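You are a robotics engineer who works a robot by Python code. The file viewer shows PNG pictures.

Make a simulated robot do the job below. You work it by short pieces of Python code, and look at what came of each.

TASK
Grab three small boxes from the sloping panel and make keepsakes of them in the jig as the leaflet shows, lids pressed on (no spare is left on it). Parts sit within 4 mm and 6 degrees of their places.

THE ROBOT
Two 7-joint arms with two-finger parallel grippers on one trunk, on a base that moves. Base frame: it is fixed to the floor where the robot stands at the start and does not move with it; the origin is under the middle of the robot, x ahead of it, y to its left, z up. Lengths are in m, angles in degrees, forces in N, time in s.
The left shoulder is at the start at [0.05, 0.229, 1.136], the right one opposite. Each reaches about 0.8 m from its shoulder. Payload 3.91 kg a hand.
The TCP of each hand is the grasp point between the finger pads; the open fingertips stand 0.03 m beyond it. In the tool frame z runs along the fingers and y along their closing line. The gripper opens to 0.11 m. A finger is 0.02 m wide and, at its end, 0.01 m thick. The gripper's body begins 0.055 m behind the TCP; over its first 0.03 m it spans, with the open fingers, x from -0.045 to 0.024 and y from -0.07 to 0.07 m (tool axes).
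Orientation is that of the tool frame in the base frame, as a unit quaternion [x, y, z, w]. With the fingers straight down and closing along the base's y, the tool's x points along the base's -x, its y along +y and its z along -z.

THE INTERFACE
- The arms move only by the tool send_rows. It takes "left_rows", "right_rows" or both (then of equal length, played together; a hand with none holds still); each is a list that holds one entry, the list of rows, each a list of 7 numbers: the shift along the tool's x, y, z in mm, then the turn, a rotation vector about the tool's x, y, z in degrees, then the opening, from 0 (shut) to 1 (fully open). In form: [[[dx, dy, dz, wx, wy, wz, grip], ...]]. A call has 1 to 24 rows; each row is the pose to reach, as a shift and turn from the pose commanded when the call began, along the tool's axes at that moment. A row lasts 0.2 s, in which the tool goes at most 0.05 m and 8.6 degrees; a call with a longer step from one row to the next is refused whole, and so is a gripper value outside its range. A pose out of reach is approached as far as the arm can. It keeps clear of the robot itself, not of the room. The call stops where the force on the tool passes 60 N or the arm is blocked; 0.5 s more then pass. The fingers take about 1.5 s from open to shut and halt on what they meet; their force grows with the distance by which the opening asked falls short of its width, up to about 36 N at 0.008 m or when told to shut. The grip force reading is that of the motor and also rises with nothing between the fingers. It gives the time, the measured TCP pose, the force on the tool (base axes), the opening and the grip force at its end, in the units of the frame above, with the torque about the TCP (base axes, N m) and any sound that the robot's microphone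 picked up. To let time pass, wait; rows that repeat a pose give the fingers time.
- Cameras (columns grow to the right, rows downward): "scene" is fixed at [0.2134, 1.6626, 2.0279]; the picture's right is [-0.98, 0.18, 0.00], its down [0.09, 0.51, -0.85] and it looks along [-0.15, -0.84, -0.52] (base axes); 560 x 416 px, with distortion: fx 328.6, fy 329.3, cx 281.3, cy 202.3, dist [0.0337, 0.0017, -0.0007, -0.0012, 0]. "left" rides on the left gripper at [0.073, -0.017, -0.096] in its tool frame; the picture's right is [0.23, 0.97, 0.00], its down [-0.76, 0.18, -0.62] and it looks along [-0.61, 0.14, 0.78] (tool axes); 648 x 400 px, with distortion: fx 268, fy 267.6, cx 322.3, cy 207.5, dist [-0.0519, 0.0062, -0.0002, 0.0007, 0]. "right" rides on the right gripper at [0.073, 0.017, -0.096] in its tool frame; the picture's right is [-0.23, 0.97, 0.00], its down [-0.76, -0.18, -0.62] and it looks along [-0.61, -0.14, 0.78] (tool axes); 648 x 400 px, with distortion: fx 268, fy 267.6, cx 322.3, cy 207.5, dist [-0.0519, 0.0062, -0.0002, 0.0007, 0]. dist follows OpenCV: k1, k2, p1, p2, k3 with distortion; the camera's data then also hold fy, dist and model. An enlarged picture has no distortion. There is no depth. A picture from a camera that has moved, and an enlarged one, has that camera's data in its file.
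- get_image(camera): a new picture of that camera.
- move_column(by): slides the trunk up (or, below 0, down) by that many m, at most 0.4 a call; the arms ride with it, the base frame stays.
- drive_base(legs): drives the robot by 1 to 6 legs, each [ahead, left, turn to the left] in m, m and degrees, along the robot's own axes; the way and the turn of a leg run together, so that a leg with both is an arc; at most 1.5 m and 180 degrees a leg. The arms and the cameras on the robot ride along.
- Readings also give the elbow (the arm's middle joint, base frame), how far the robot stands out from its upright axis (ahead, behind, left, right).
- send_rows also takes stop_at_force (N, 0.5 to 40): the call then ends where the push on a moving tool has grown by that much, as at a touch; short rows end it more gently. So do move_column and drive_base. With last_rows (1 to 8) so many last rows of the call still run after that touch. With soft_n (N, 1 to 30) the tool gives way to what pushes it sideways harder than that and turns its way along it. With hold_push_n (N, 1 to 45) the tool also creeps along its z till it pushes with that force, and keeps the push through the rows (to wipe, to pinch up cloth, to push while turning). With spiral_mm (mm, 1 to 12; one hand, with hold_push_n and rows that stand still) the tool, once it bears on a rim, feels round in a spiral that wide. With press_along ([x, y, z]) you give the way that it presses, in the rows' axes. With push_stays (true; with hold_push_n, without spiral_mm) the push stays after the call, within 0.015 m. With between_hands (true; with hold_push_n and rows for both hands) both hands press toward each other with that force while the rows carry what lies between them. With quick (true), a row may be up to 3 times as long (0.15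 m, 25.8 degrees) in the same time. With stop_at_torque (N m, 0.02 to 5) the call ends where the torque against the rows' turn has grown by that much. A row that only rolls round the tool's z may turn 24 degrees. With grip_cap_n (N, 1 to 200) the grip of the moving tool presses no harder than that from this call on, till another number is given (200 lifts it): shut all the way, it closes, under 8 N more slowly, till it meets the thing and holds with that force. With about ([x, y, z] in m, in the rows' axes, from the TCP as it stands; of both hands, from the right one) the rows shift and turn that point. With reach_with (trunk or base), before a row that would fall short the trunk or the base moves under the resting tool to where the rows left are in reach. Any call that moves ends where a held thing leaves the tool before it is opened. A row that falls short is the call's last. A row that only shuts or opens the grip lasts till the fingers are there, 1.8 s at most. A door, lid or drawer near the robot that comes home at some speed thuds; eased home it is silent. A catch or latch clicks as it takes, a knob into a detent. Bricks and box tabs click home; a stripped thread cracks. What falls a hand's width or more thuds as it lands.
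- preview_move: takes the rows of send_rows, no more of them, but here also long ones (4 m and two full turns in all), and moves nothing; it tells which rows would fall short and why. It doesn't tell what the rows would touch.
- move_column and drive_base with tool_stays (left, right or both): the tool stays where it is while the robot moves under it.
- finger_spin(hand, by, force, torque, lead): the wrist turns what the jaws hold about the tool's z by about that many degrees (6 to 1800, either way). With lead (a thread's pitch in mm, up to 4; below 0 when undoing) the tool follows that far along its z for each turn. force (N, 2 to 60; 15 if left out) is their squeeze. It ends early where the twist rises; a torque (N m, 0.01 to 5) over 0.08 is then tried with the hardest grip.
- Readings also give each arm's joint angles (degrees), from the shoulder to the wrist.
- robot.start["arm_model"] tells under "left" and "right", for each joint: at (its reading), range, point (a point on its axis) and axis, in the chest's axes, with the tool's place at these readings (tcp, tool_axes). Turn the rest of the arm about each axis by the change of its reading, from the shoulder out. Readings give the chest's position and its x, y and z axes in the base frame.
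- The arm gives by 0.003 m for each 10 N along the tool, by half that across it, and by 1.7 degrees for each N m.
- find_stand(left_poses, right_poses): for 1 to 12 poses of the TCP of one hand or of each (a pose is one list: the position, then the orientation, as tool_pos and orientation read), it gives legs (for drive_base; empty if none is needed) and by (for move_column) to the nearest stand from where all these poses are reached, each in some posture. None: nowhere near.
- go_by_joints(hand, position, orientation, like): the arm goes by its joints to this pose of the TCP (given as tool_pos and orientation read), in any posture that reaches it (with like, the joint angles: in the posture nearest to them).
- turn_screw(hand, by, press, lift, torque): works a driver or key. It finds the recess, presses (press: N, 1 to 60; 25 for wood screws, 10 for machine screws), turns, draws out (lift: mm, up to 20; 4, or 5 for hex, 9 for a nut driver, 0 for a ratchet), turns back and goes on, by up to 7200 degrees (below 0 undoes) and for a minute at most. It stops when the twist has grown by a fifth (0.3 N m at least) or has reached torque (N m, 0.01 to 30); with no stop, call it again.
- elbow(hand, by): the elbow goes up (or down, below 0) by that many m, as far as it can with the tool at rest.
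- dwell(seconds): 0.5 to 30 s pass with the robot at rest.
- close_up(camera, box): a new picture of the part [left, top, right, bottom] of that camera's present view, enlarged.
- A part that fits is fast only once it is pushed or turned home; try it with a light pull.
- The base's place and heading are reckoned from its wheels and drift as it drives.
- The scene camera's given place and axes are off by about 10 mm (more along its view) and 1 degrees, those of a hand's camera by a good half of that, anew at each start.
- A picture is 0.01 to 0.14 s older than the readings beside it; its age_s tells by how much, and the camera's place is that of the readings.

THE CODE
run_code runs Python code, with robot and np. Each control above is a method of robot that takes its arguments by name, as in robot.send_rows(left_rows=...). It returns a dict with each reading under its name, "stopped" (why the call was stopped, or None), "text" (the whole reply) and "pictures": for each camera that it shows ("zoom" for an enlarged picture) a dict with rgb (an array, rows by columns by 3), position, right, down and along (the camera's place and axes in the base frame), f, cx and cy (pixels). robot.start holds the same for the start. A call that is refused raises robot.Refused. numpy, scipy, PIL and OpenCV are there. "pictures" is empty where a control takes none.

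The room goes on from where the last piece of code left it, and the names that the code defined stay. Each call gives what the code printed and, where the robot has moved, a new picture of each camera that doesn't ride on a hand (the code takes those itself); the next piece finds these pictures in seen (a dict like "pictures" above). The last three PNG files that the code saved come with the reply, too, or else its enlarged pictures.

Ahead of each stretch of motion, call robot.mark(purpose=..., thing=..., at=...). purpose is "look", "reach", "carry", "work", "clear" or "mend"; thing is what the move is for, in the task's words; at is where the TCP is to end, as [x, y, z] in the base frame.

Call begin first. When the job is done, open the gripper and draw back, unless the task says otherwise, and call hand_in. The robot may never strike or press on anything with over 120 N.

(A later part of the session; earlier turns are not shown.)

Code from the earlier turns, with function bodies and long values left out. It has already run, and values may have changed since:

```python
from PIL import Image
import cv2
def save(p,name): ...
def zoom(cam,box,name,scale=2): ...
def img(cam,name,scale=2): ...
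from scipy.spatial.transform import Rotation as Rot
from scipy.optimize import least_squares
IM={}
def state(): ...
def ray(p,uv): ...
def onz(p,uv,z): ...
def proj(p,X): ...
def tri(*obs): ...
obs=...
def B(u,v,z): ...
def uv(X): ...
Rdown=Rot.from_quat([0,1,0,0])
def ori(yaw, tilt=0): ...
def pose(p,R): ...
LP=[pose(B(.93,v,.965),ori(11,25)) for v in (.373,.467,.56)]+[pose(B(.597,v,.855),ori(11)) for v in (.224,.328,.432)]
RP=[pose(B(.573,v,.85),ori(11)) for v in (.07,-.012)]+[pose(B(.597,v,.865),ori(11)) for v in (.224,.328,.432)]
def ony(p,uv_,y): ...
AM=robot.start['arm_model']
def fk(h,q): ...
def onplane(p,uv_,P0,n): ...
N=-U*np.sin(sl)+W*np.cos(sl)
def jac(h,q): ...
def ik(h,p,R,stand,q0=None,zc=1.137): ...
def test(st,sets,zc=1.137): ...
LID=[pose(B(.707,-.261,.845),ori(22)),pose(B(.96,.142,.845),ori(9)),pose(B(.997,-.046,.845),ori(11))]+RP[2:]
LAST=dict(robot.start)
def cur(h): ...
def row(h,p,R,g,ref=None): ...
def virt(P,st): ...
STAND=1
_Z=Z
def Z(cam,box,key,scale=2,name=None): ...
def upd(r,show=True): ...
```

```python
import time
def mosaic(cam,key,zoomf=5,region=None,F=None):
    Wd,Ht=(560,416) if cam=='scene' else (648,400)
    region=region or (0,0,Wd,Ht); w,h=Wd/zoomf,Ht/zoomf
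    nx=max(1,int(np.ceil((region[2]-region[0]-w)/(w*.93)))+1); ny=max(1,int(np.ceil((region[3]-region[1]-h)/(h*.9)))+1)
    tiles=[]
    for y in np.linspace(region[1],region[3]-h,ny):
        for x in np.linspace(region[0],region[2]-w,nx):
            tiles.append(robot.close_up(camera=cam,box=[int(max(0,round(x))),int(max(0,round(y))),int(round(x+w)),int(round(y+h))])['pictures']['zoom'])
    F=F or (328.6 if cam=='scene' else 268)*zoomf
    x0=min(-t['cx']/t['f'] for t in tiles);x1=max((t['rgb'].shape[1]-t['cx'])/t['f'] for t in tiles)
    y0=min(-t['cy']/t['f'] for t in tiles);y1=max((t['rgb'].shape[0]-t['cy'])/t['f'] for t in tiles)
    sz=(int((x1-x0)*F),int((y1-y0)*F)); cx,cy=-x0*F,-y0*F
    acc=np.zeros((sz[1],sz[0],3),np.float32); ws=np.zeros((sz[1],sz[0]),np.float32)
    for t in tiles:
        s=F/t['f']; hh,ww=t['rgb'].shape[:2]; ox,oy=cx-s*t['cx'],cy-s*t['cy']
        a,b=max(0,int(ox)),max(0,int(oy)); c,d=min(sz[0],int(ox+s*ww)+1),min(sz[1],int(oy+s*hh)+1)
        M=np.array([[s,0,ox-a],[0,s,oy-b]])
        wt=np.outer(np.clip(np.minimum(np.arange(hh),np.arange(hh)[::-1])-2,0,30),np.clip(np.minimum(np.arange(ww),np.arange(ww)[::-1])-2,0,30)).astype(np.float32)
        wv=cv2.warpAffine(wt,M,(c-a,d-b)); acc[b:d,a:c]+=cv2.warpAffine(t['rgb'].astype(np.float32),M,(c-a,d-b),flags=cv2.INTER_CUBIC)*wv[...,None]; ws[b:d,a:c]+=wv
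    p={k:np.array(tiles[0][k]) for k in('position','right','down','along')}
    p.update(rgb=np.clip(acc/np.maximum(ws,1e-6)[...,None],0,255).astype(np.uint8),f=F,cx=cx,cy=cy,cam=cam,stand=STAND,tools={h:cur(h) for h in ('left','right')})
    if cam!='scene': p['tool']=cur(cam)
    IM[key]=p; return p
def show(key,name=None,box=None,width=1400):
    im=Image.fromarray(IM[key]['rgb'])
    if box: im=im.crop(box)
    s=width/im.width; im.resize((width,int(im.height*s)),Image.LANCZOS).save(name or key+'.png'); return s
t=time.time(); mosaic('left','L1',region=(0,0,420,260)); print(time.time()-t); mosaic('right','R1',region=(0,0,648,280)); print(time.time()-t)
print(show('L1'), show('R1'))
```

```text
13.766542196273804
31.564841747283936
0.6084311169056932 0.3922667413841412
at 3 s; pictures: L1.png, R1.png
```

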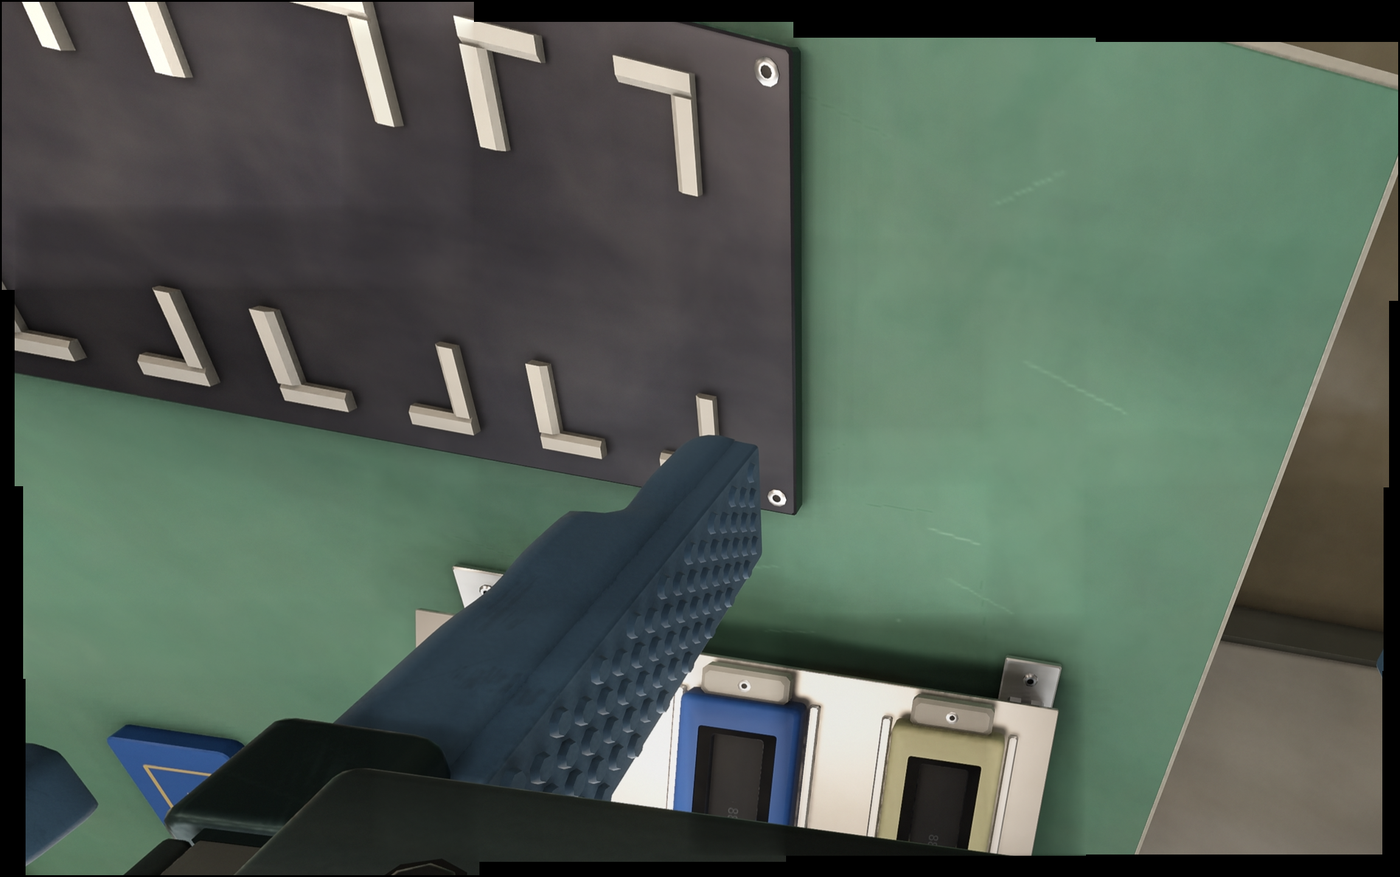

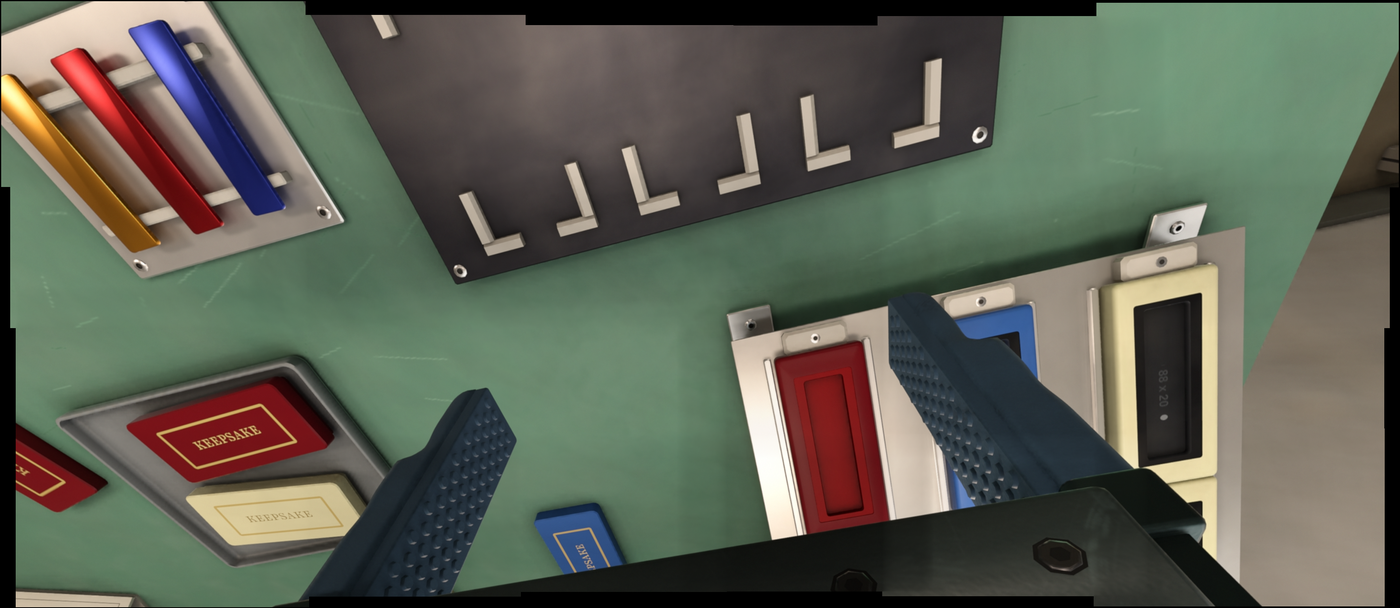

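```python
mosaic('left','L1b',region=(380,150,520,280))
from scipy.spatial.transform import Slerp
from scipy.ndimage import gaussian_filter1d
GR={'left':1.0,'right':1.0}
def plan(h,wps,g=None,vmax=0.04,wmax=7.0,blend=0.02,nmin=2,gwin=(0,1),ref=None):
    p0,R0=cur(h) if ref is None else ref
    P=np.array([p0]+[w[0] for w in wps]); Rs=Rot.concatenate([R0]+[w[1] for w in wps])
    seg=np.maximum(np.linalg.norm(np.diff(P,axis=0),axis=1),np.degrees((Rs[:-1].inv()*Rs[1:]).magnitude())*vmax/wmax)+1e-6
    s=np.r_[0,np.cumsum(seg)]; L=s[-1]; M=600; ss=np.linspace(0,L,M)
    X=np.c_[np.stack([np.interp(ss,s,P[:,i]) for i in range(3)],1),(R0.inv()*Slerp(s,Rs)(np.clip(ss,0,L))).as_rotvec(degrees=True)]
    if len(wps)>1 and blend>0:
        Xp=np.r_[2*X[0]-X[:0:-1],X,2*X[-1]-X[-2::-1]]; X=gaussian_filter1d(Xp,min(blend/2/L*M,M/4),axis=0)[M-1:2*M-1]
    n=max(nmin,int(np.ceil(L/vmax+1.5)))
    v=np.minimum(1,np.minimum(np.arange(n)+.7,np.arange(n)[::-1]+.6)/2.0); tt=np.cumsum(v)/v.sum()
    g0=GR[h]; g1=g0 if g is None else g; rows=[]
    for t in tt:
        x=np.array([np.interp(t*L,ss,X[:,i]) for i in range(6)])
        rows.append([float(a) for a in np.r_[R0.inv().apply(x[:3]-p0)*1000,x[3:],g0+(g1-g0)*np.clip((t-gwin[0])/(gwin[1]-gwin[0]),0,1)]])
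    return rows
def brief(h,r=None):
    r=r or LAST; p,R=cur(h); e=(R*Rdown.inv()).as_euler('ZYX',degrees=True)
    print(h,'t',r['time_s'],'uvz',uv(p),'yaw/tilt/roll',(e*[1,-1,1]).round(2),'F',uv(r[h+'_force']).round(1),'T',uv(r[h+'_torque']).round(2),'w',r[h+'_grip_width'],'gf',r[h+'_grasp_force'],'q',r[h+'_joint angles'],'chest',r['chest position'],'stopped',r['stopped'])
    known=set(robot.start.keys())
    for l in r['text'].split('\n'):
        if l.split(':')[0] not in known: print('   >>',l)
def send(h,rows,**kw):
    r=upd(robot.send_rows(**{h+'_rows':[rows]},**kw),False); GR[h]=rows[-1][6]; brief(h,r); return r
def go(h,wps,g=None,kw={},check=True,**pk):
    rows=plan(h,wps,g,**pk); assert len(rows)<=24,len(rows)
    if check:
        t=robot.preview_move(**{h+'_rows':[rows]})['text']
        if 'every row is in reach' not in t: raise RuntimeError(t)
    return send(h,rows,**kw)
def mark(purpose,thing,at): robot.mark(purpose=purpose,thing=thing,at=[round(float(x),4) for x in at])
tgt=B(.573,.025,.99)
mark('reach','red bar',tgt)
go('right',[(tgt,ori(11))],g=0.031/0.11)
mosaic('right','R2',region=(0,0,648,280)); show('R2')
pre=B(.9355,.376,.951)+N*0.11
for q0 in ([80,50,-90,80,85,-80,50],):
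    print(ik('left',pre,ori(11,25),(0.25,0.265,10.7),q0))
```

```text
right t 5.8 uvz [0.5739 0.027  0.9909] yaw/tilt/roll [11.02 -0.09  0.24] F [-0.1  0.4  0.2] T [0.   0.   0.03] w 0.0305 gf 0.0 q [97.2, 66.4, -87.8, 133.5, -81.7, 94.4, -112.9] chest [0.1961, 0.3082, 1.1359] stopped None
   >> right joints allow a turn about the tool's z of: [280.0, -60.0]
(array([ 97.8624,  20.7629, -86.9349,  68.0009,  76.1196, -81.3082,  48.1493]), np.float64(4.652682298944614e-13), array([0.344 , 0.3202, 0.0418]))
at 6 s; pictures: scene, R2.png
```

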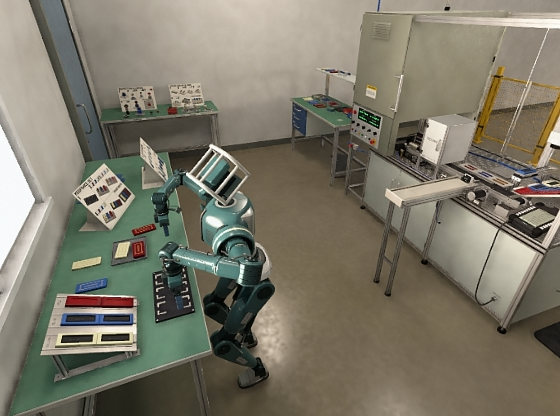

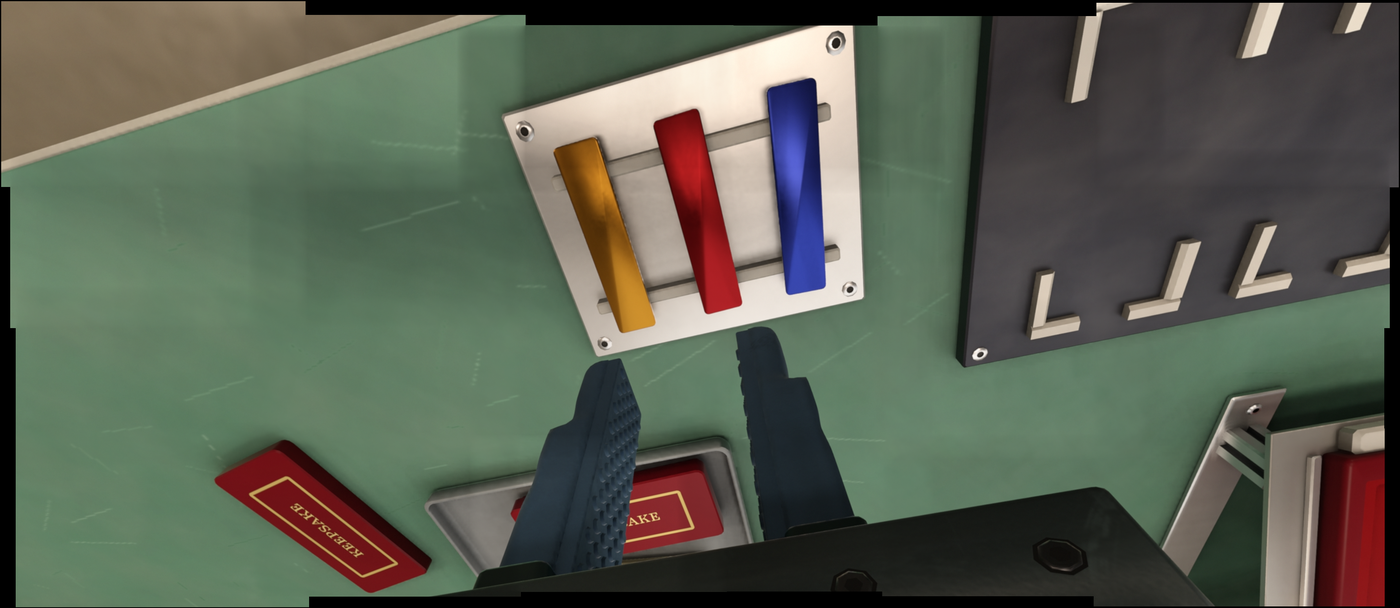

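```python
pre=B(.9355,.376,.951)+N*0.11
rows=plan('left',[(pre,ori(11,25))],g=0.074/0.11)
print(len(rows),robot.preview_move(left_rows=[rows])['text'])
seq=[(pre,ori(11,25)),(pre-N*.1,ori(11,25)),(pre,ori(11,25)),(B(.597,.224,.95),ori(11)),(B(.597,.224,.855),ori(11))]
print(robot.preview_move(left_rows=[[row('left',p,R,.67) for p,R in seq]])['text'])
qa=np.array(LAST['left_joint angles']); qb=np.array([ 97.8624,  20.7629, -86.9349,  68.0009,  76.1196, -81.3082,  48.1493])
for t in np.linspace(0,1,9): print(fk('left',qa+(qb-qa)*t)[0]+[.25,.265,1.136])
```

```text
12 left hand would fall short: row 10, 11, 12 (row 10: joint 1, 2 at its end (1 is at the shoulder); short by 0.04 m and 2.0 degrees; another posture of the arm reaches the last pose; with reach_with the robot looks for a place from which the rows are in reach)
left hand would fall short: row 1, 2, 3, 4, 5 (row 1: joint 1, 2 at its end (1 is at the shoulder); short by 0.084 m and 5.0 degrees; another posture of the arm reaches the last pose; with reach_with the robot looks for a place from which the rows are in reach)
[0.5535 0.6012 1.0783]
[0.5887 0.6333 1.0664]
[0.6283 0.6468 1.041 ]
[0.6752 0.6341 1.0114]
[0.7263 0.5955 0.9882]
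[0.7755 0.5389 0.9781]
[0.8184 0.4768 0.9836]
[0.8553 0.4212 1.006 ]
[0.8884 0.3793 1.0497]
at 6 s; pictures: scene
```

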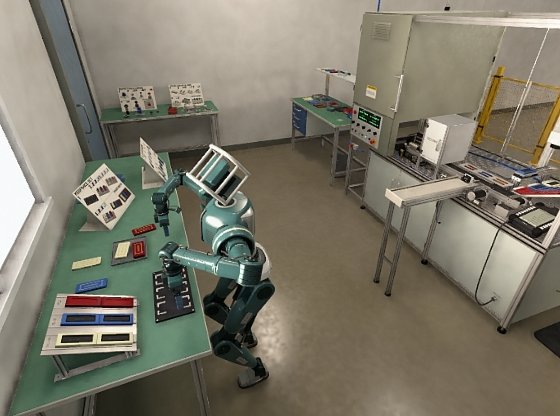

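```python
pre=B(.9355,.376,.951)+N*0.115
mark('reach','red small box',pre)
r=upd(robot.go_by_joints(hand='left',position=[float(x) for x in pre],orientation=[float(x) for x in ori(11,25).as_quat()],like=[95,22,-80,68,80,-80,48]),False); brief('left')
mosaic('left','L2',region=(0,0,648,280)); show('L2')
```

```text
left t 9.4 uvz [0.8872 0.3764 1.0561] yaw/tilt/roll [11.19 24.93 -0.12] F [0.3 0.5 0.1] T [ 0.02  0.01 -0.02] w 0.1096 gf 0.1 q [95.3, 20.8, -81.0, 68.7, 72.2, -85.1, 47.6] chest [0.1962, 0.3081, 1.1357] stopped None
at 9 s; pictures: scene, L2.png
```

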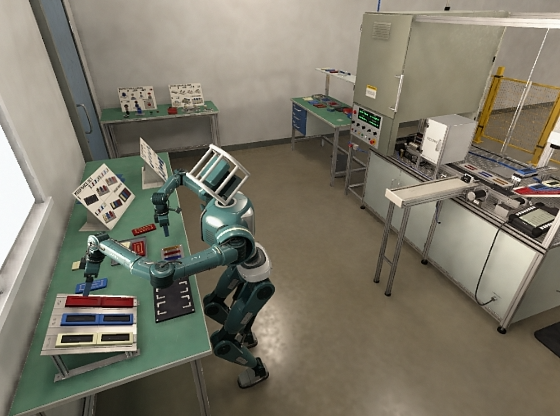

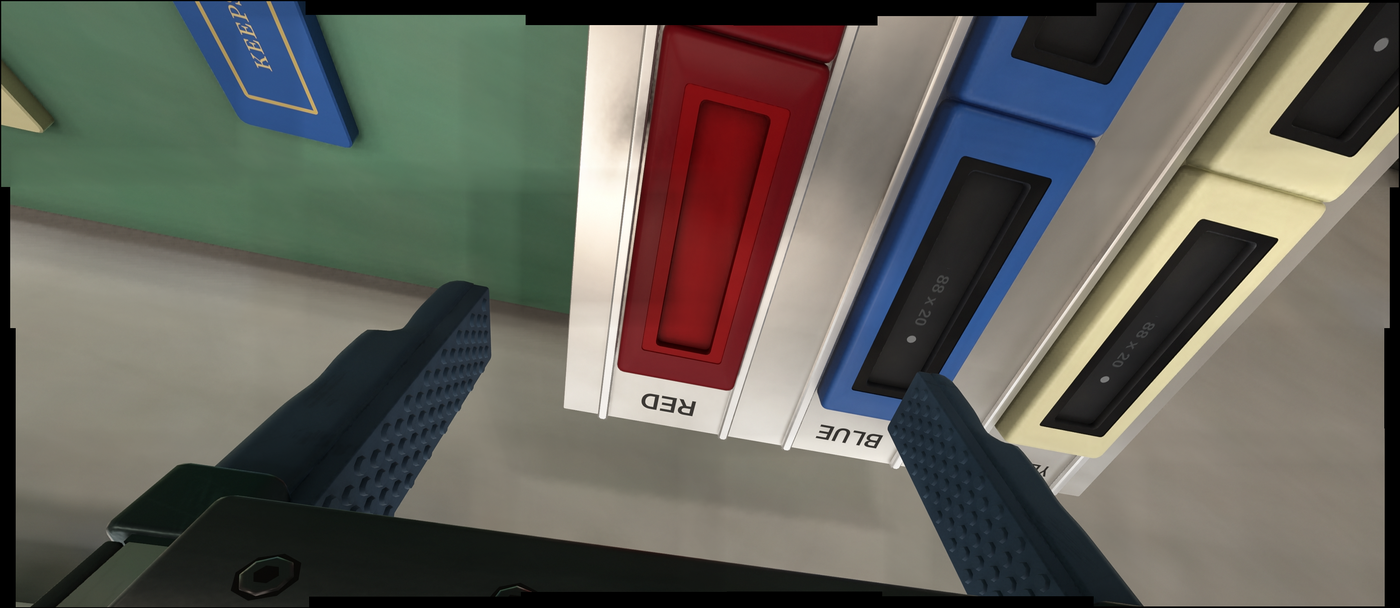

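```python
mosaic('scene','S2',zoomf=6,region=(35,240,205,365)); print(show('S2',width=1400),IM['S2']['rgb'].shape)
print(show('L1b',width=1000))
print(show('L2','a.png',box=(1000,600,2600,1300),width=1600))
```

```text
1.3930348258706469 (743, 1005, 3)
1.3717421124828533
1.0
at 9 s; pictures: S2.png, L1b.png, a.png
```

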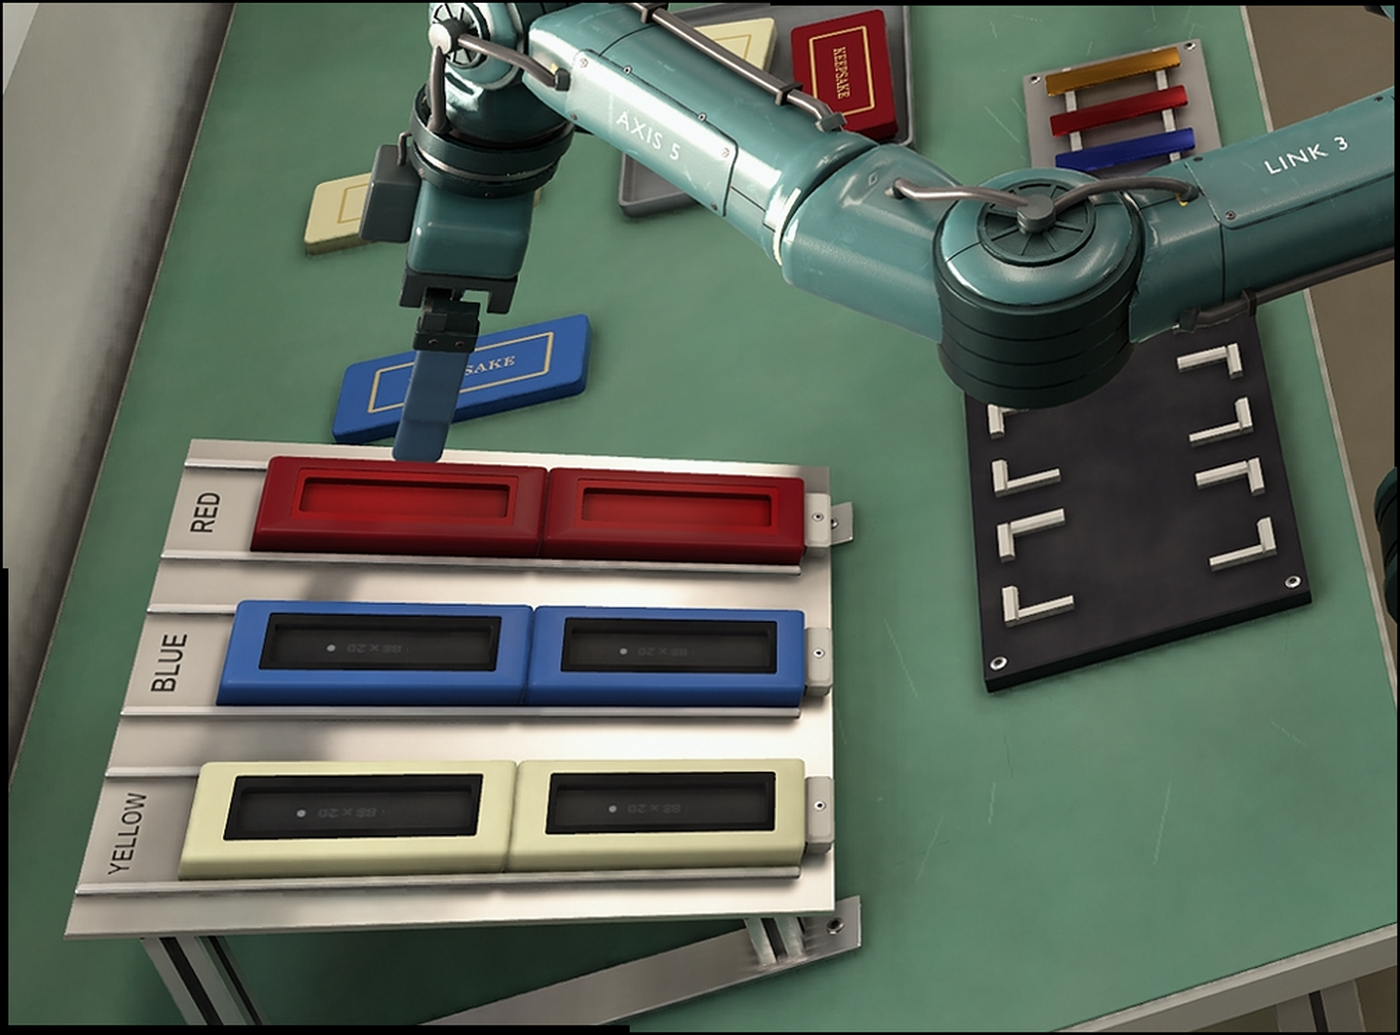

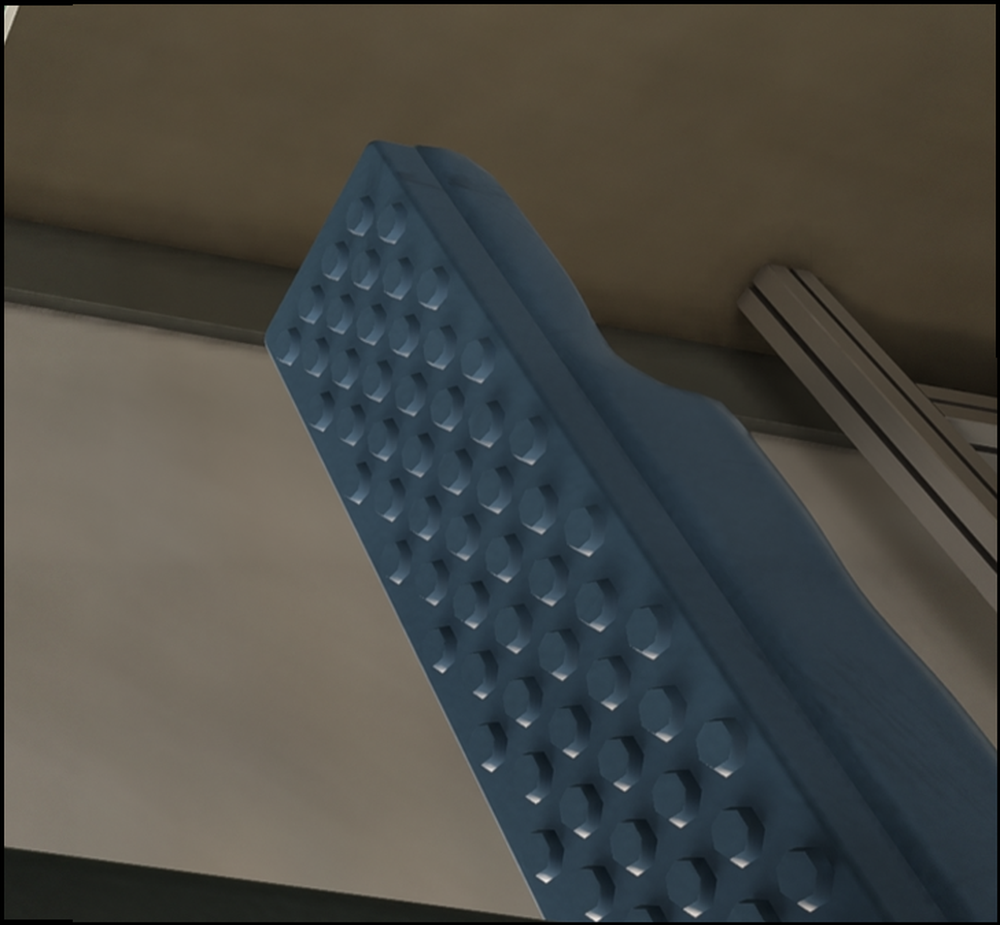

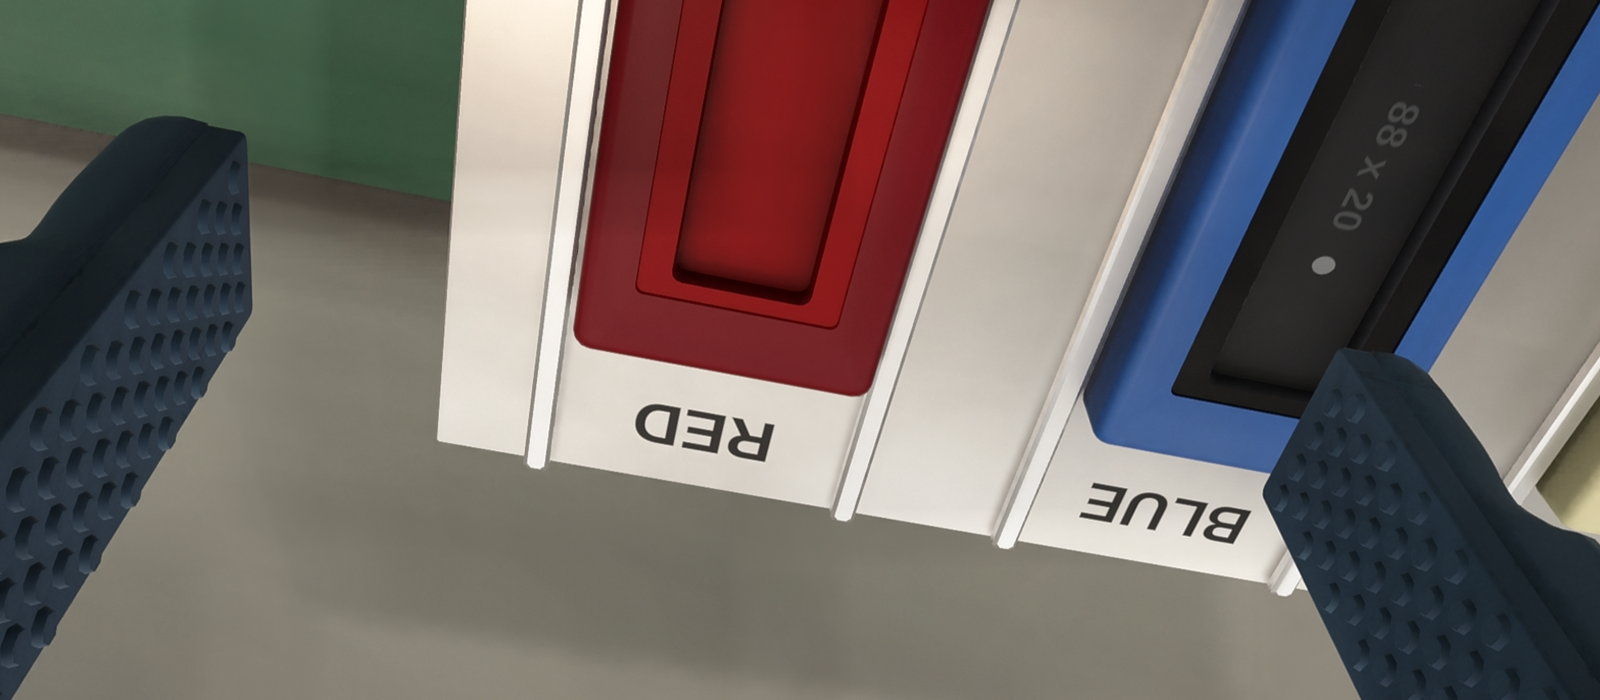

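```python
OB={}
for k,o in obs.items():
    if k[0]=='b' or k=='F': continue
    for im,px in o: OB[({'F2':'F_r'}.get(k,k),im)]=np.array(px,float)
def add(im,s,d,off=(0,0)):
    for k,px in d.items(): OB[(k,im)]=(np.array(px,float)+.5)/s-.5+off
add('s_jig',1,{'J_nl':(733,679),'P_fl':(446,232)})
add('L1',0.60843,{'J_nl':(766,71),'J_fl':(776,498),'stop_b':(744,686),'stop_y':(951.5,718),'F_l':(1030,681),'pan_nl':(1058,709),'ylo0':(907,756),'ylo1':(981,766),'blo0':(699,725),'blo1':(776,736)})
add('R1',0.392267,{'J_fr':(460,271),'J_fl':(980,134.5),'P_fl':(323,212),'P_fr':(139,265),'F_r':(751,325),'F_l':(1178,228),'stop_r':(815,338),'stop_b':(981,301.5),'stop_y':(1161.5,261.5),'pan_nr':(732,342),'pan_nl':(1245,227),'ylo0':(1134,306),'ylo1':(1202,292),'ylo2':(1202,457),'ylo3':(1138,467),'dot_ylo':(1164,417)})
add('R2',0.392267,{'J_fr':(980,354),'P_fl':(850,289),'P_fr':(604,343.5),'P_nr':(524,131),'P_nl':(836,43),'F_r':(1254,409),'pan_nr':(1267,433)})
add('L2',0.392267,{'rup0':(686,83),'rup1':(790,108),'rup2':(720,364.5),'rup3':(641,349.5),'bup0':(961,155),'bup1':(1053,178),'bup3':(851,390),'yup0':(1202,218),'yup1':(1279,238),'yup2':(1102,437),'yup3':(1039,425.5),'blo3':(1010,56),'blo2':(1110,85),'ylo3':(1269,132),'ylo2':(1353,157),'dot_bup':(911,339),'dot_yup':(1104.5,379.5),'dot_ylo':(1381,44.5),'pan_fr':(564,408),'pan_fl':(1078,495),'lb3':(245,97),'lb2':(316.5,113)})
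add('S2',1.39303,{'J_nl':(1293,581),'J_fl':(998,662),'P_nr':(1190,45),'P_fr':(1034.5,78),'stop_r':(818,516.5),'stop_b':(818.5,653),'stop_y':(819.5,805),'F_l':(835,925),'pan_nr':(829,466),'pan_fr':(192,439),'pan_fl':(64.5,935),'pan_nl':(835,910),
 'bup3':(270,613),'bup0':(501.5,616),'bup1':(495,671),'bup2':(258.5,670),'blo3':(565,618),'blo0':(777,621),'blo1':(776,673),'blo2':(560.5,672),'yup3':(235,775),'yup0':(483,773.5),'yup1':(476,836),'yup2':(222.5,841),'ylo3':(551,773),'ylo0':(775.5,771.5),'ylo1':(775,830),'ylo2':(545.5,835),
 'dot_bup':(331,647.5),'dot_yup':(301,813),'dot_ylo':(612.5,808.5),'lb3':(376,373),'lb2':(369,411.5),'lb0':(553,334),'lb1':(549,371)})
def montage(keys,name='m.png',R=20,S=4,cols=9):
    tiles=[]
    for k in keys:
        x,y=OB[k]; n=2*R*S
        t=cv2.warpAffine(IM[k[1]]['rgb'],np.array([[S,0,n/2-S*x],[0,S,n/2-S*y]],float),(n,n),flags=cv2.INTER_CUBIC)
        t=(255*(t/255.)**.7).astype(np.uint8)
        cv2.drawMarker(t,(n//2,n//2),(0,255,0),cv2.MARKER_CROSS,14,1); cv2.putText(t,k[0]+' '+k[1],(2,12),0,.42,(255,0,255),1); tiles.append(t)
    while len(tiles)%cols: tiles.append(np.zeros_like(tiles[0]))
    Image.fromarray(np.vstack([np.hstack(tiles[i:i+cols]) for i in range(0,len(tiles),cols)])).save(name)
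# fingertip corners: name f<sx><sy>
add('L2',1,{'f+-':(245.5,132),'f--':(253,310),'f++':(1340,346),'f-+':(1261,493)},off=(1000,600))
add('L1b',1.37174,{'f++':(372,139),'f-+':(264,340),'e-+':(545,918)})
add('L1',0.60843,{'f+-':(757.5,446),'f--':(762,554)})
add('R1',0.392267,{'f+-':(487,387),'f--':(517,439),'f++':(888,301),'f-+':(889,361)})
add('R2',0.392267,{'f+-':(621.5,358),'f--':(641,414),'f++':(736.5,333)})
ks=[k for k in OB if k[1] in('L1','L2','L1b')]; montage(ks,'m1.png')
ks=[k for k in OB if k[1] in('R1','R2','l_jig','r_jig','r_pan')]; montage(ks,'m2.png')
ks=[k for k in OB if IM[k[1]]['cam']=='scene']; montage(ks,'m3.png',R=10,S=8)
```

```text
at 9 s; pictures: m1.png, m2.png, m3.png
```

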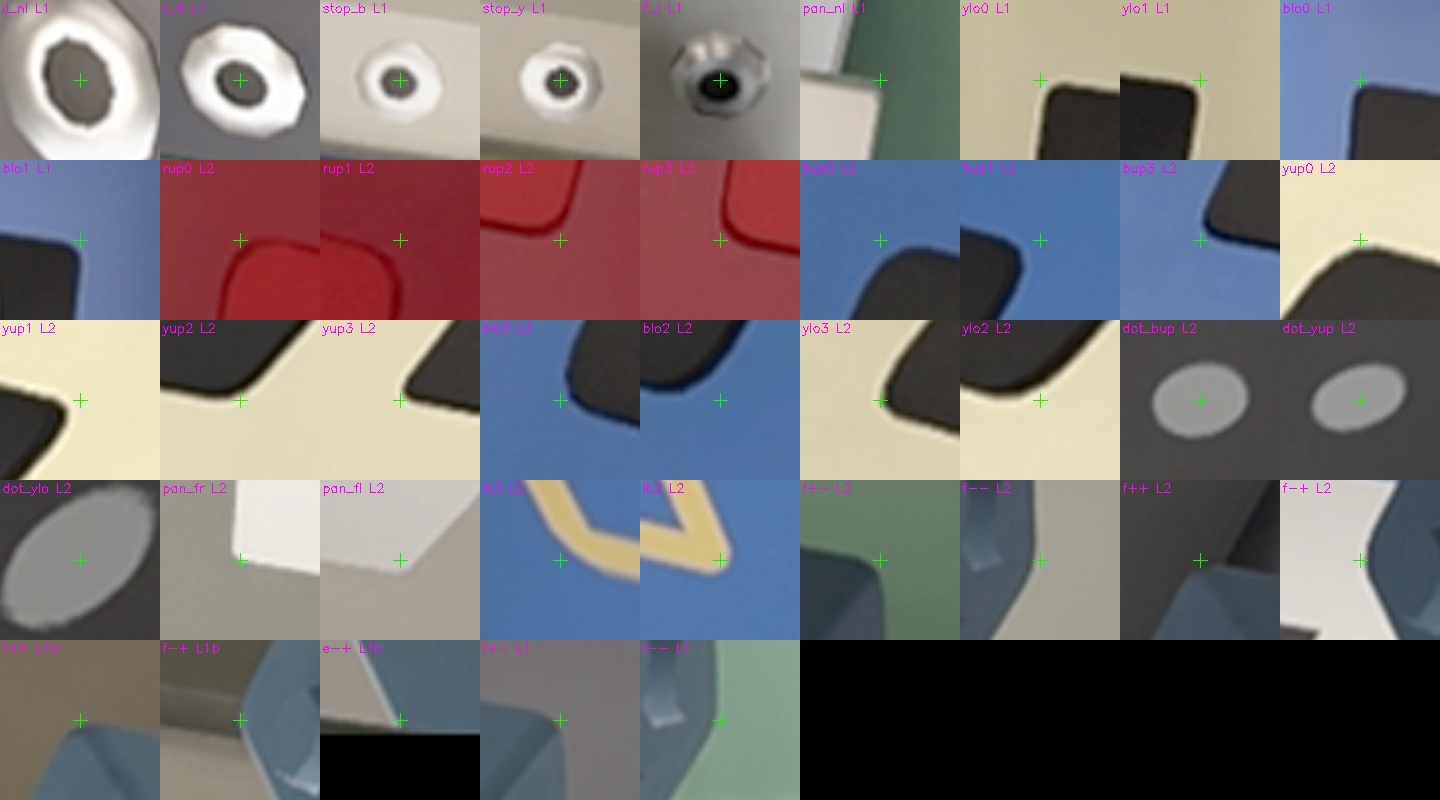

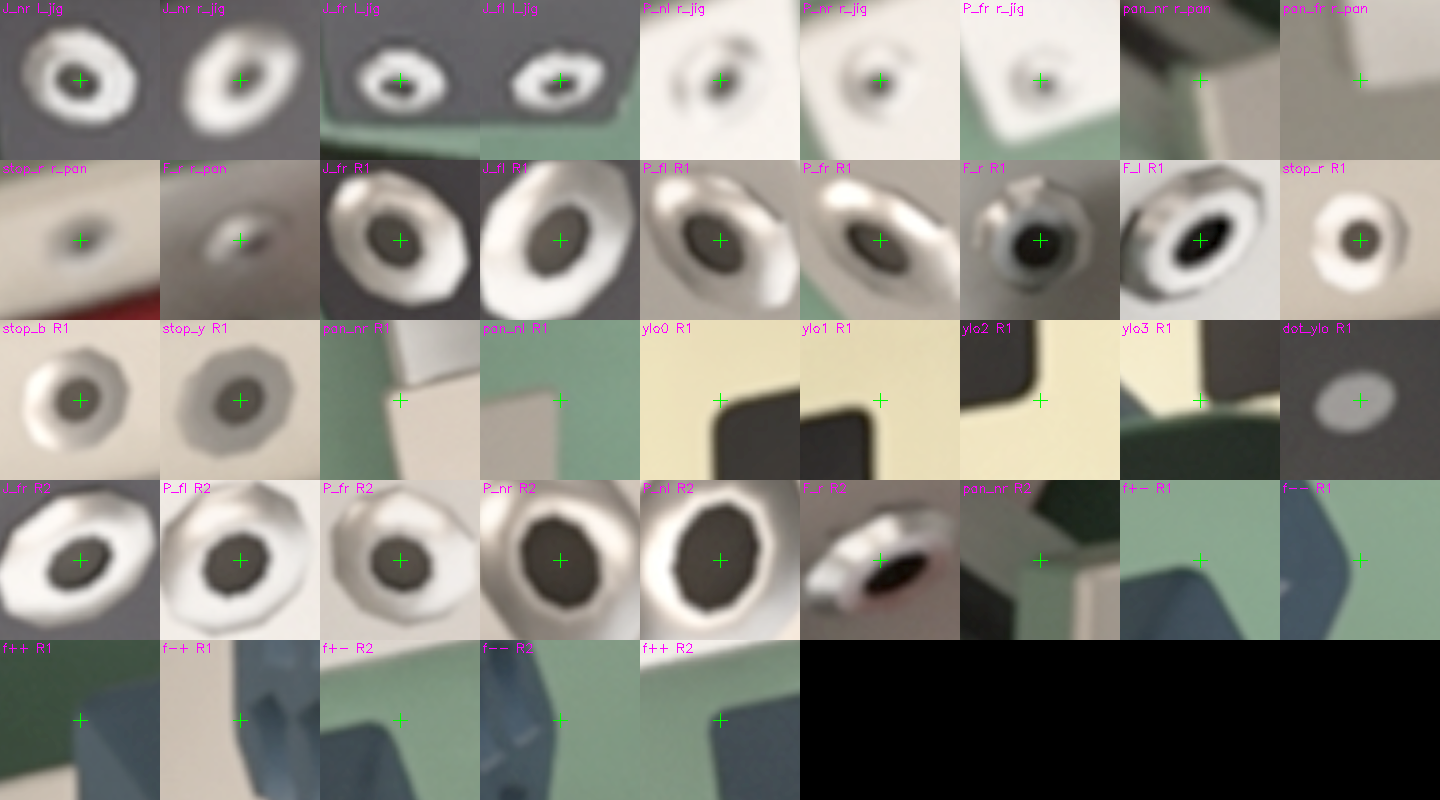

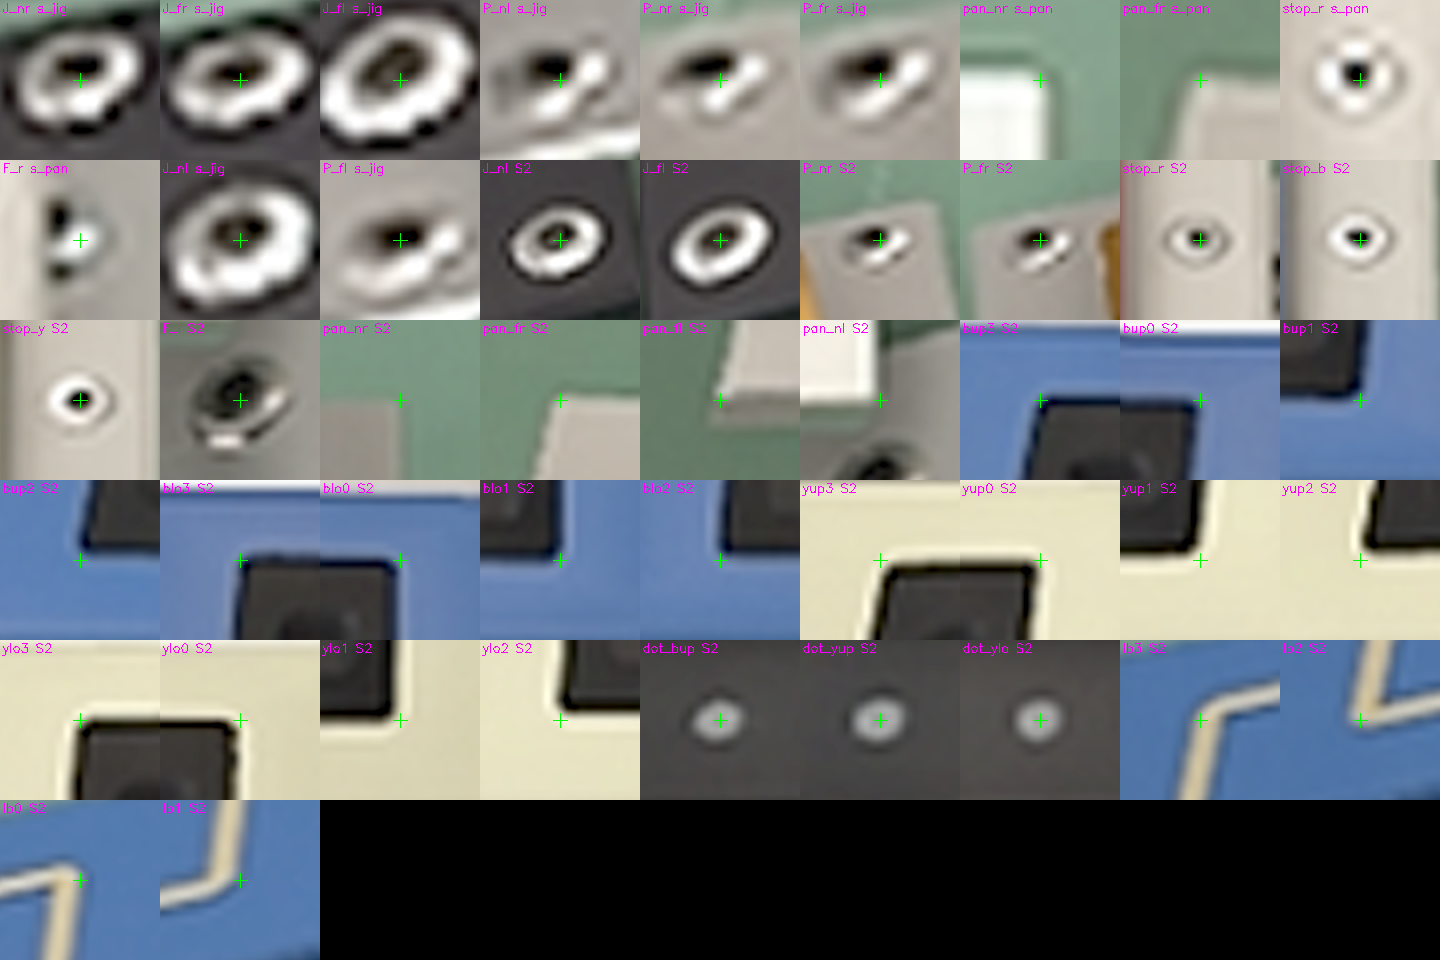

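```python
OB[('pan_nr','R2')]+=(9,1); OB[('F_r','R2')]+=(4,3); OB.pop(('F_r','s_pan')); OB.pop(('e-+','L1b'))
for k in OB:
    if k[1]=='s_jig': OB[k]+=(-.7,-1.2)
for k,w in {'L1':.1096,'L1b':.1096,'L2':.1096,'R1':.11,'R2':.0305}.items(): IM[k]['w']=w
def Rm(v): return cv2.Rodrigues(np.asarray(v,float))[0]
def raw(p):
    if 'raw' not in p:
        M=np.stack([p['right'],p['down'],p['along']],1); u_,_,vt=np.linalg.svd(M); p['raw']=(np.array(p['position'],float),u_@vt)
    return p['raw']
NOM={}
def nominal():
  for h in('left','right'):
    ps={tuple(raw(p)[0]):p for p in IM.values() if p['cam']==h}.values()
    ts=[p['tool'][1].inv().apply(raw(p)[0]-p['tool'][0]) for p in ps]; rs=Rot.concatenate([p['tool'][1].inv()*Rot.from_matrix(raw(p)[1]) for p in ps])
    NOM[h]=(np.mean(ts,0),rs.mean().as_matrix()); print(h,np.array(ts),NOM[h][1].T)
nominal()
from scipy.sparse import lil_matrix
LM={}; PAR={}; REF=1
def campose(p,P):
    o,M=raw(p); c=P['c'+p['cam']]; o=o+M@c[:3]; M=M@Rm(c[3:])
    if p['cam']!='scene':
        n=P.get(('n',)+tuple(raw(p)[0]),np.zeros(6)); Rn=Rm(n[3:]); o=p['tool'][0]+Rn@(o-p['tool'][0])+n[:3]; M=Rn@M
    s=0 if p['cam']=='scene' else p['stand']
    if s!=REF:
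        d=P['s%d'%s]; Rz=Rm([0,0,d[2]]); c0=np.array([.2,.2,0]); o=Rz@(o-c0)+c0+[d[0],d[1],0]; M=Rz@M
    return o,M
def fix(p):
    o,M=campose(p,PAR); p['position']=o; p['right'],p['down'],p['along']=M.T
EXTRA=[]
def BA(verbose=True):
    names={}
    for (n,im) in OB:
        if n[0]!='f': names.setdefault(n,[]).append(im)
    names={n:v for n,v in names.items() if len({tuple(raw(IM[i])[0]) for i in v})>1}
    pri={'cleft':[.004]*3+[np.radians(.5)]*3,'cright':[.004]*3+[np.radians(.5)]*3,'cscene':[.01,.01,.02]+[np.radians(1)]*3,'fing':[.001,.0005,.0007]}
    for s in range(STAND+1):
        if s!=REF: pri['s%d'%s]=[.015,.015,np.radians(1.5)]
    for (n,im) in OB:
        if IM[im]['cam']!='scene': pri[('n',)+tuple(raw(IM[im])[0])]=[.0005]*3+[np.radians(.12)]*3
    x0={k:PAR.get(k,np.zeros(len(v))) for k,v in pri.items()}
    for n,v in names.items(): x0[n]=LM.get(n,tri(*[(i,OB[(n,i)]) for i in v])[0])
    ks=list(x0); idx=np.cumsum([0]+[len(x0[k]) for k in ks])
    use=[k for k in OB if k[0][0]=='f' or k[0] in names]; ims=sorted({k[1] for k in use}); use=[k for im in ims for k in use if k[1]==im]
    byim={im:[k for k in use if k[1]==im] for im in ims}
    def f(x):
        P={k:x[idx[i]:idx[i+1]] for i,k in enumerate(ks)}; res=[]
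        for im in ims:
            p=IM[im]; o,M=campose(p,P); vs=[]
            for k in byim[im]:
                if k[0][0]=='f':
                    sx,sy=[1 if c=='+' else -1 for c in k[0][1:3]]; X=np.array([sx*(.01+P['fing'][0]),sy*(p['w']/2+P['fing'][1]),.03+P['fing'][2]])
                    t,Mn=NOM[p['cam']]; c=P['c'+p['cam']]; vs.append((X-t-Mn@c[:3])@(Mn@Rm(c[3:])))
                else: vs.append((P[k[0]]-o)@M)
            v=np.array(vs); res.append(((v[:,:2]/v[:,2:]*p['f']+[p['cx'],p['cy']]-np.array([OB[k] for k in byim[im]]))/(0.8 if p['cam']=='scene' else 2.0)).ravel())
        return np.concatenate(res+[P[k]/np.array(v) for k,v in pri.items()]+[np.atleast_1d(e(P)) for e in EXTRA])
    s=least_squares(f,np.concatenate([x0[k] for k in ks]),x_scale=1e-3,loss='soft_l1',f_scale=2,max_nfev=40)
    sd=np.sqrt(np.diag(np.linalg.inv(s.jac.T@s.jac)))
    for i,k in enumerate(ks):
        (LM if k in names else PAR)[k]=s.x[idx[i]:idx[i+1]]
        if verbose and not isinstance(k,tuple):
            if k in names:
                if verbose>1 or k[0] in 'JP': print(k,uv(LM[k]),(sd[idx[i]:idx[i+1]]*1000).round(1))
            else: print(k,(PAR[k]*1000).round(1),(sd[idx[i]:idx[i+1]]*1000).round(1))
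    e=s.fun[:2*len(use)].reshape(-1,2); print('rms',np.sqrt((e**2).mean()),'cost',s.cost,[(k,e[i].round(1)) for i,k in enumerate(use) if np.abs(e[i]).max()>2.5])
    for p in IM.values(): fix(p)
for grp in (['J_nr','J_fr','J_fl','J_nl'],['P_nr','P_fr','P_fl','P_nl'],['stop_r','stop_b','stop_y'],['F_r','F_l'],['pan_fr','pan_fl']):
    EXTRA.append(lambda P,g=grp:(lambda z:(z-z.mean())/.0002)(np.array([P[k][2] for k in g])))
BA(2)
```

```text
left [[ 0.0719 -0.0177 -0.0955]
 [ 0.0718 -0.0192 -0.0962]
 [ 0.0721 -0.0183 -0.0948]] [[ 0.2258  0.9742 -0.0002]
 [-0.7624  0.1766 -0.6226]
 [-0.6065  0.1408  0.7826]]
right [[ 0.0735  0.0178 -0.095 ]
 [ 0.0735  0.0186 -0.0966]
 [ 0.0734  0.017  -0.0957]] [[-0.2268  0.9739  0.0004]
 [-0.7615 -0.1771 -0.6236]
 [-0.6073 -0.1417  0.7818]]
cleft [-0.6  2.   5.9 -0.1 -3.3 16.7] [0.4 0.6 0.7 2.7 2.4 1.2]
cright [ 1.5  2.5 -2.   9.1  7.6  7.1] [0.3 0.7 0.8 3.1 1.8 1.5]
cscene [ 5.9  4.8 -5.8  7.7 -1.5 -5.4] [4.3 2.9 3.4 1.4 2.4 2.1]
fing [-0.5  0.7  0.1] [0.1 0.2 0.7]
s0 [ 0.6 -2.3  4.6] [0.9 1.2 2.3]
J_nr [0.5167 0.1676 0.8317] [0.7 0.7 1.2]
J_fr [0.6706 0.1675 0.8318] [0.8 0.5 1.1]
J_fl [0.6706 0.4822 0.8318] [0.8 0.6 1.1]
P_nl [0.5161 0.1015 0.8238] [0.7 0.6 1.2]
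P_nr [ 0.5159 -0.0329  0.8238] [0.8 0.8 1.2]
P_fr [ 0.62   -0.033   0.8238] [0.9 0.8 1.2]
pan_nr [0.7495 0.3251 0.852 ] [0.8 0.6 1.2]
pan_fr [1.028  0.3257 0.9763] [1.1 0.7 1.1]
stop_r [0.7526 0.377  0.8661] [0.8 0.6 1.1]
F_r [0.755  0.34   0.8241] [1.  0.6 1.2]
J_nl [0.5168 0.4822 0.8318] [0.7 0.7 1.2]
P_fl [0.6204 0.1013 0.8239] [0.8 0.6 1.2]
stop_b [0.7527 0.4754 0.8661] [0.8 0.6 1.1]
stop_y [0.7526 0.5733 0.8662] [0.8 0.7 1.1]
F_l [0.7548 0.6106 0.8241] [0.9 0.8 1.2]
pan_nl [0.7493 0.6252 0.8519] [0.9 0.8 1.2]
ylo0 [0.7702 0.5557 0.8785] [0.8 0.7 1.2]
ylo1 [0.7703 0.5912 0.8784] [0.8 0.8 1.1]
blo0 [0.7701 0.4581 0.8786] [1.  0.9 1.5]
blo1 [0.7704 0.4931 0.8784] [1.  0.8 1.4]
ylo2 [0.8605 0.5915 0.9183] [0.9 0.8 1.1]
ylo3 [0.8604 0.5557 0.9183] [0.8 0.8 1.1]
dot_ylo [0.8366 0.5734 0.9033] [0.9 0.8 1.1]
bup0 [0.8867 0.457  0.9296] [0.8 0.6 1.1]
bup1 [0.8863 0.4929 0.9297] [0.8 0.7 1.1]
bup3 [0.9768 0.4576 0.97  ] [1.  0.7 1.1]
yup0 [0.8863 0.5558 0.9301] [0.8 0.8 1.1]
yup1 [0.8865 0.5912 0.9296] [0.9 0.9 1.1]
yup2 [0.9768 0.5914 0.9699] [1.  0.9 1.1]
yup3 [0.9768 0.5557 0.9704] [1.  0.9 1.1]
blo3 [0.8607 0.4576 0.9181] [0.8 0.6 1.2]
blo2 [0.8604 0.4935 0.9185] [0.8 0.7 1.1]
dot_bup [0.9527 0.475  0.9548] [0.9 0.7 1.1]
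dot_yup [0.9528 0.5733 0.955 ] [0.9 0.9 1.1]
pan_fl [1.0287 0.6253 0.9762] [1.1 1.  1.1]
lb3 [1.0065 0.1254 0.8293] [2.2 2.4 2.8]
lb2 [1.0048 0.1631 0.8317] [1.9 1.9 2.5]
rms 0.4559704392888052 cost 30.430898320036665 [(('f-+', 'R1'), array([0.1, 3.6]))]
at 9 s; pictures: none, as the robot has not moved
```

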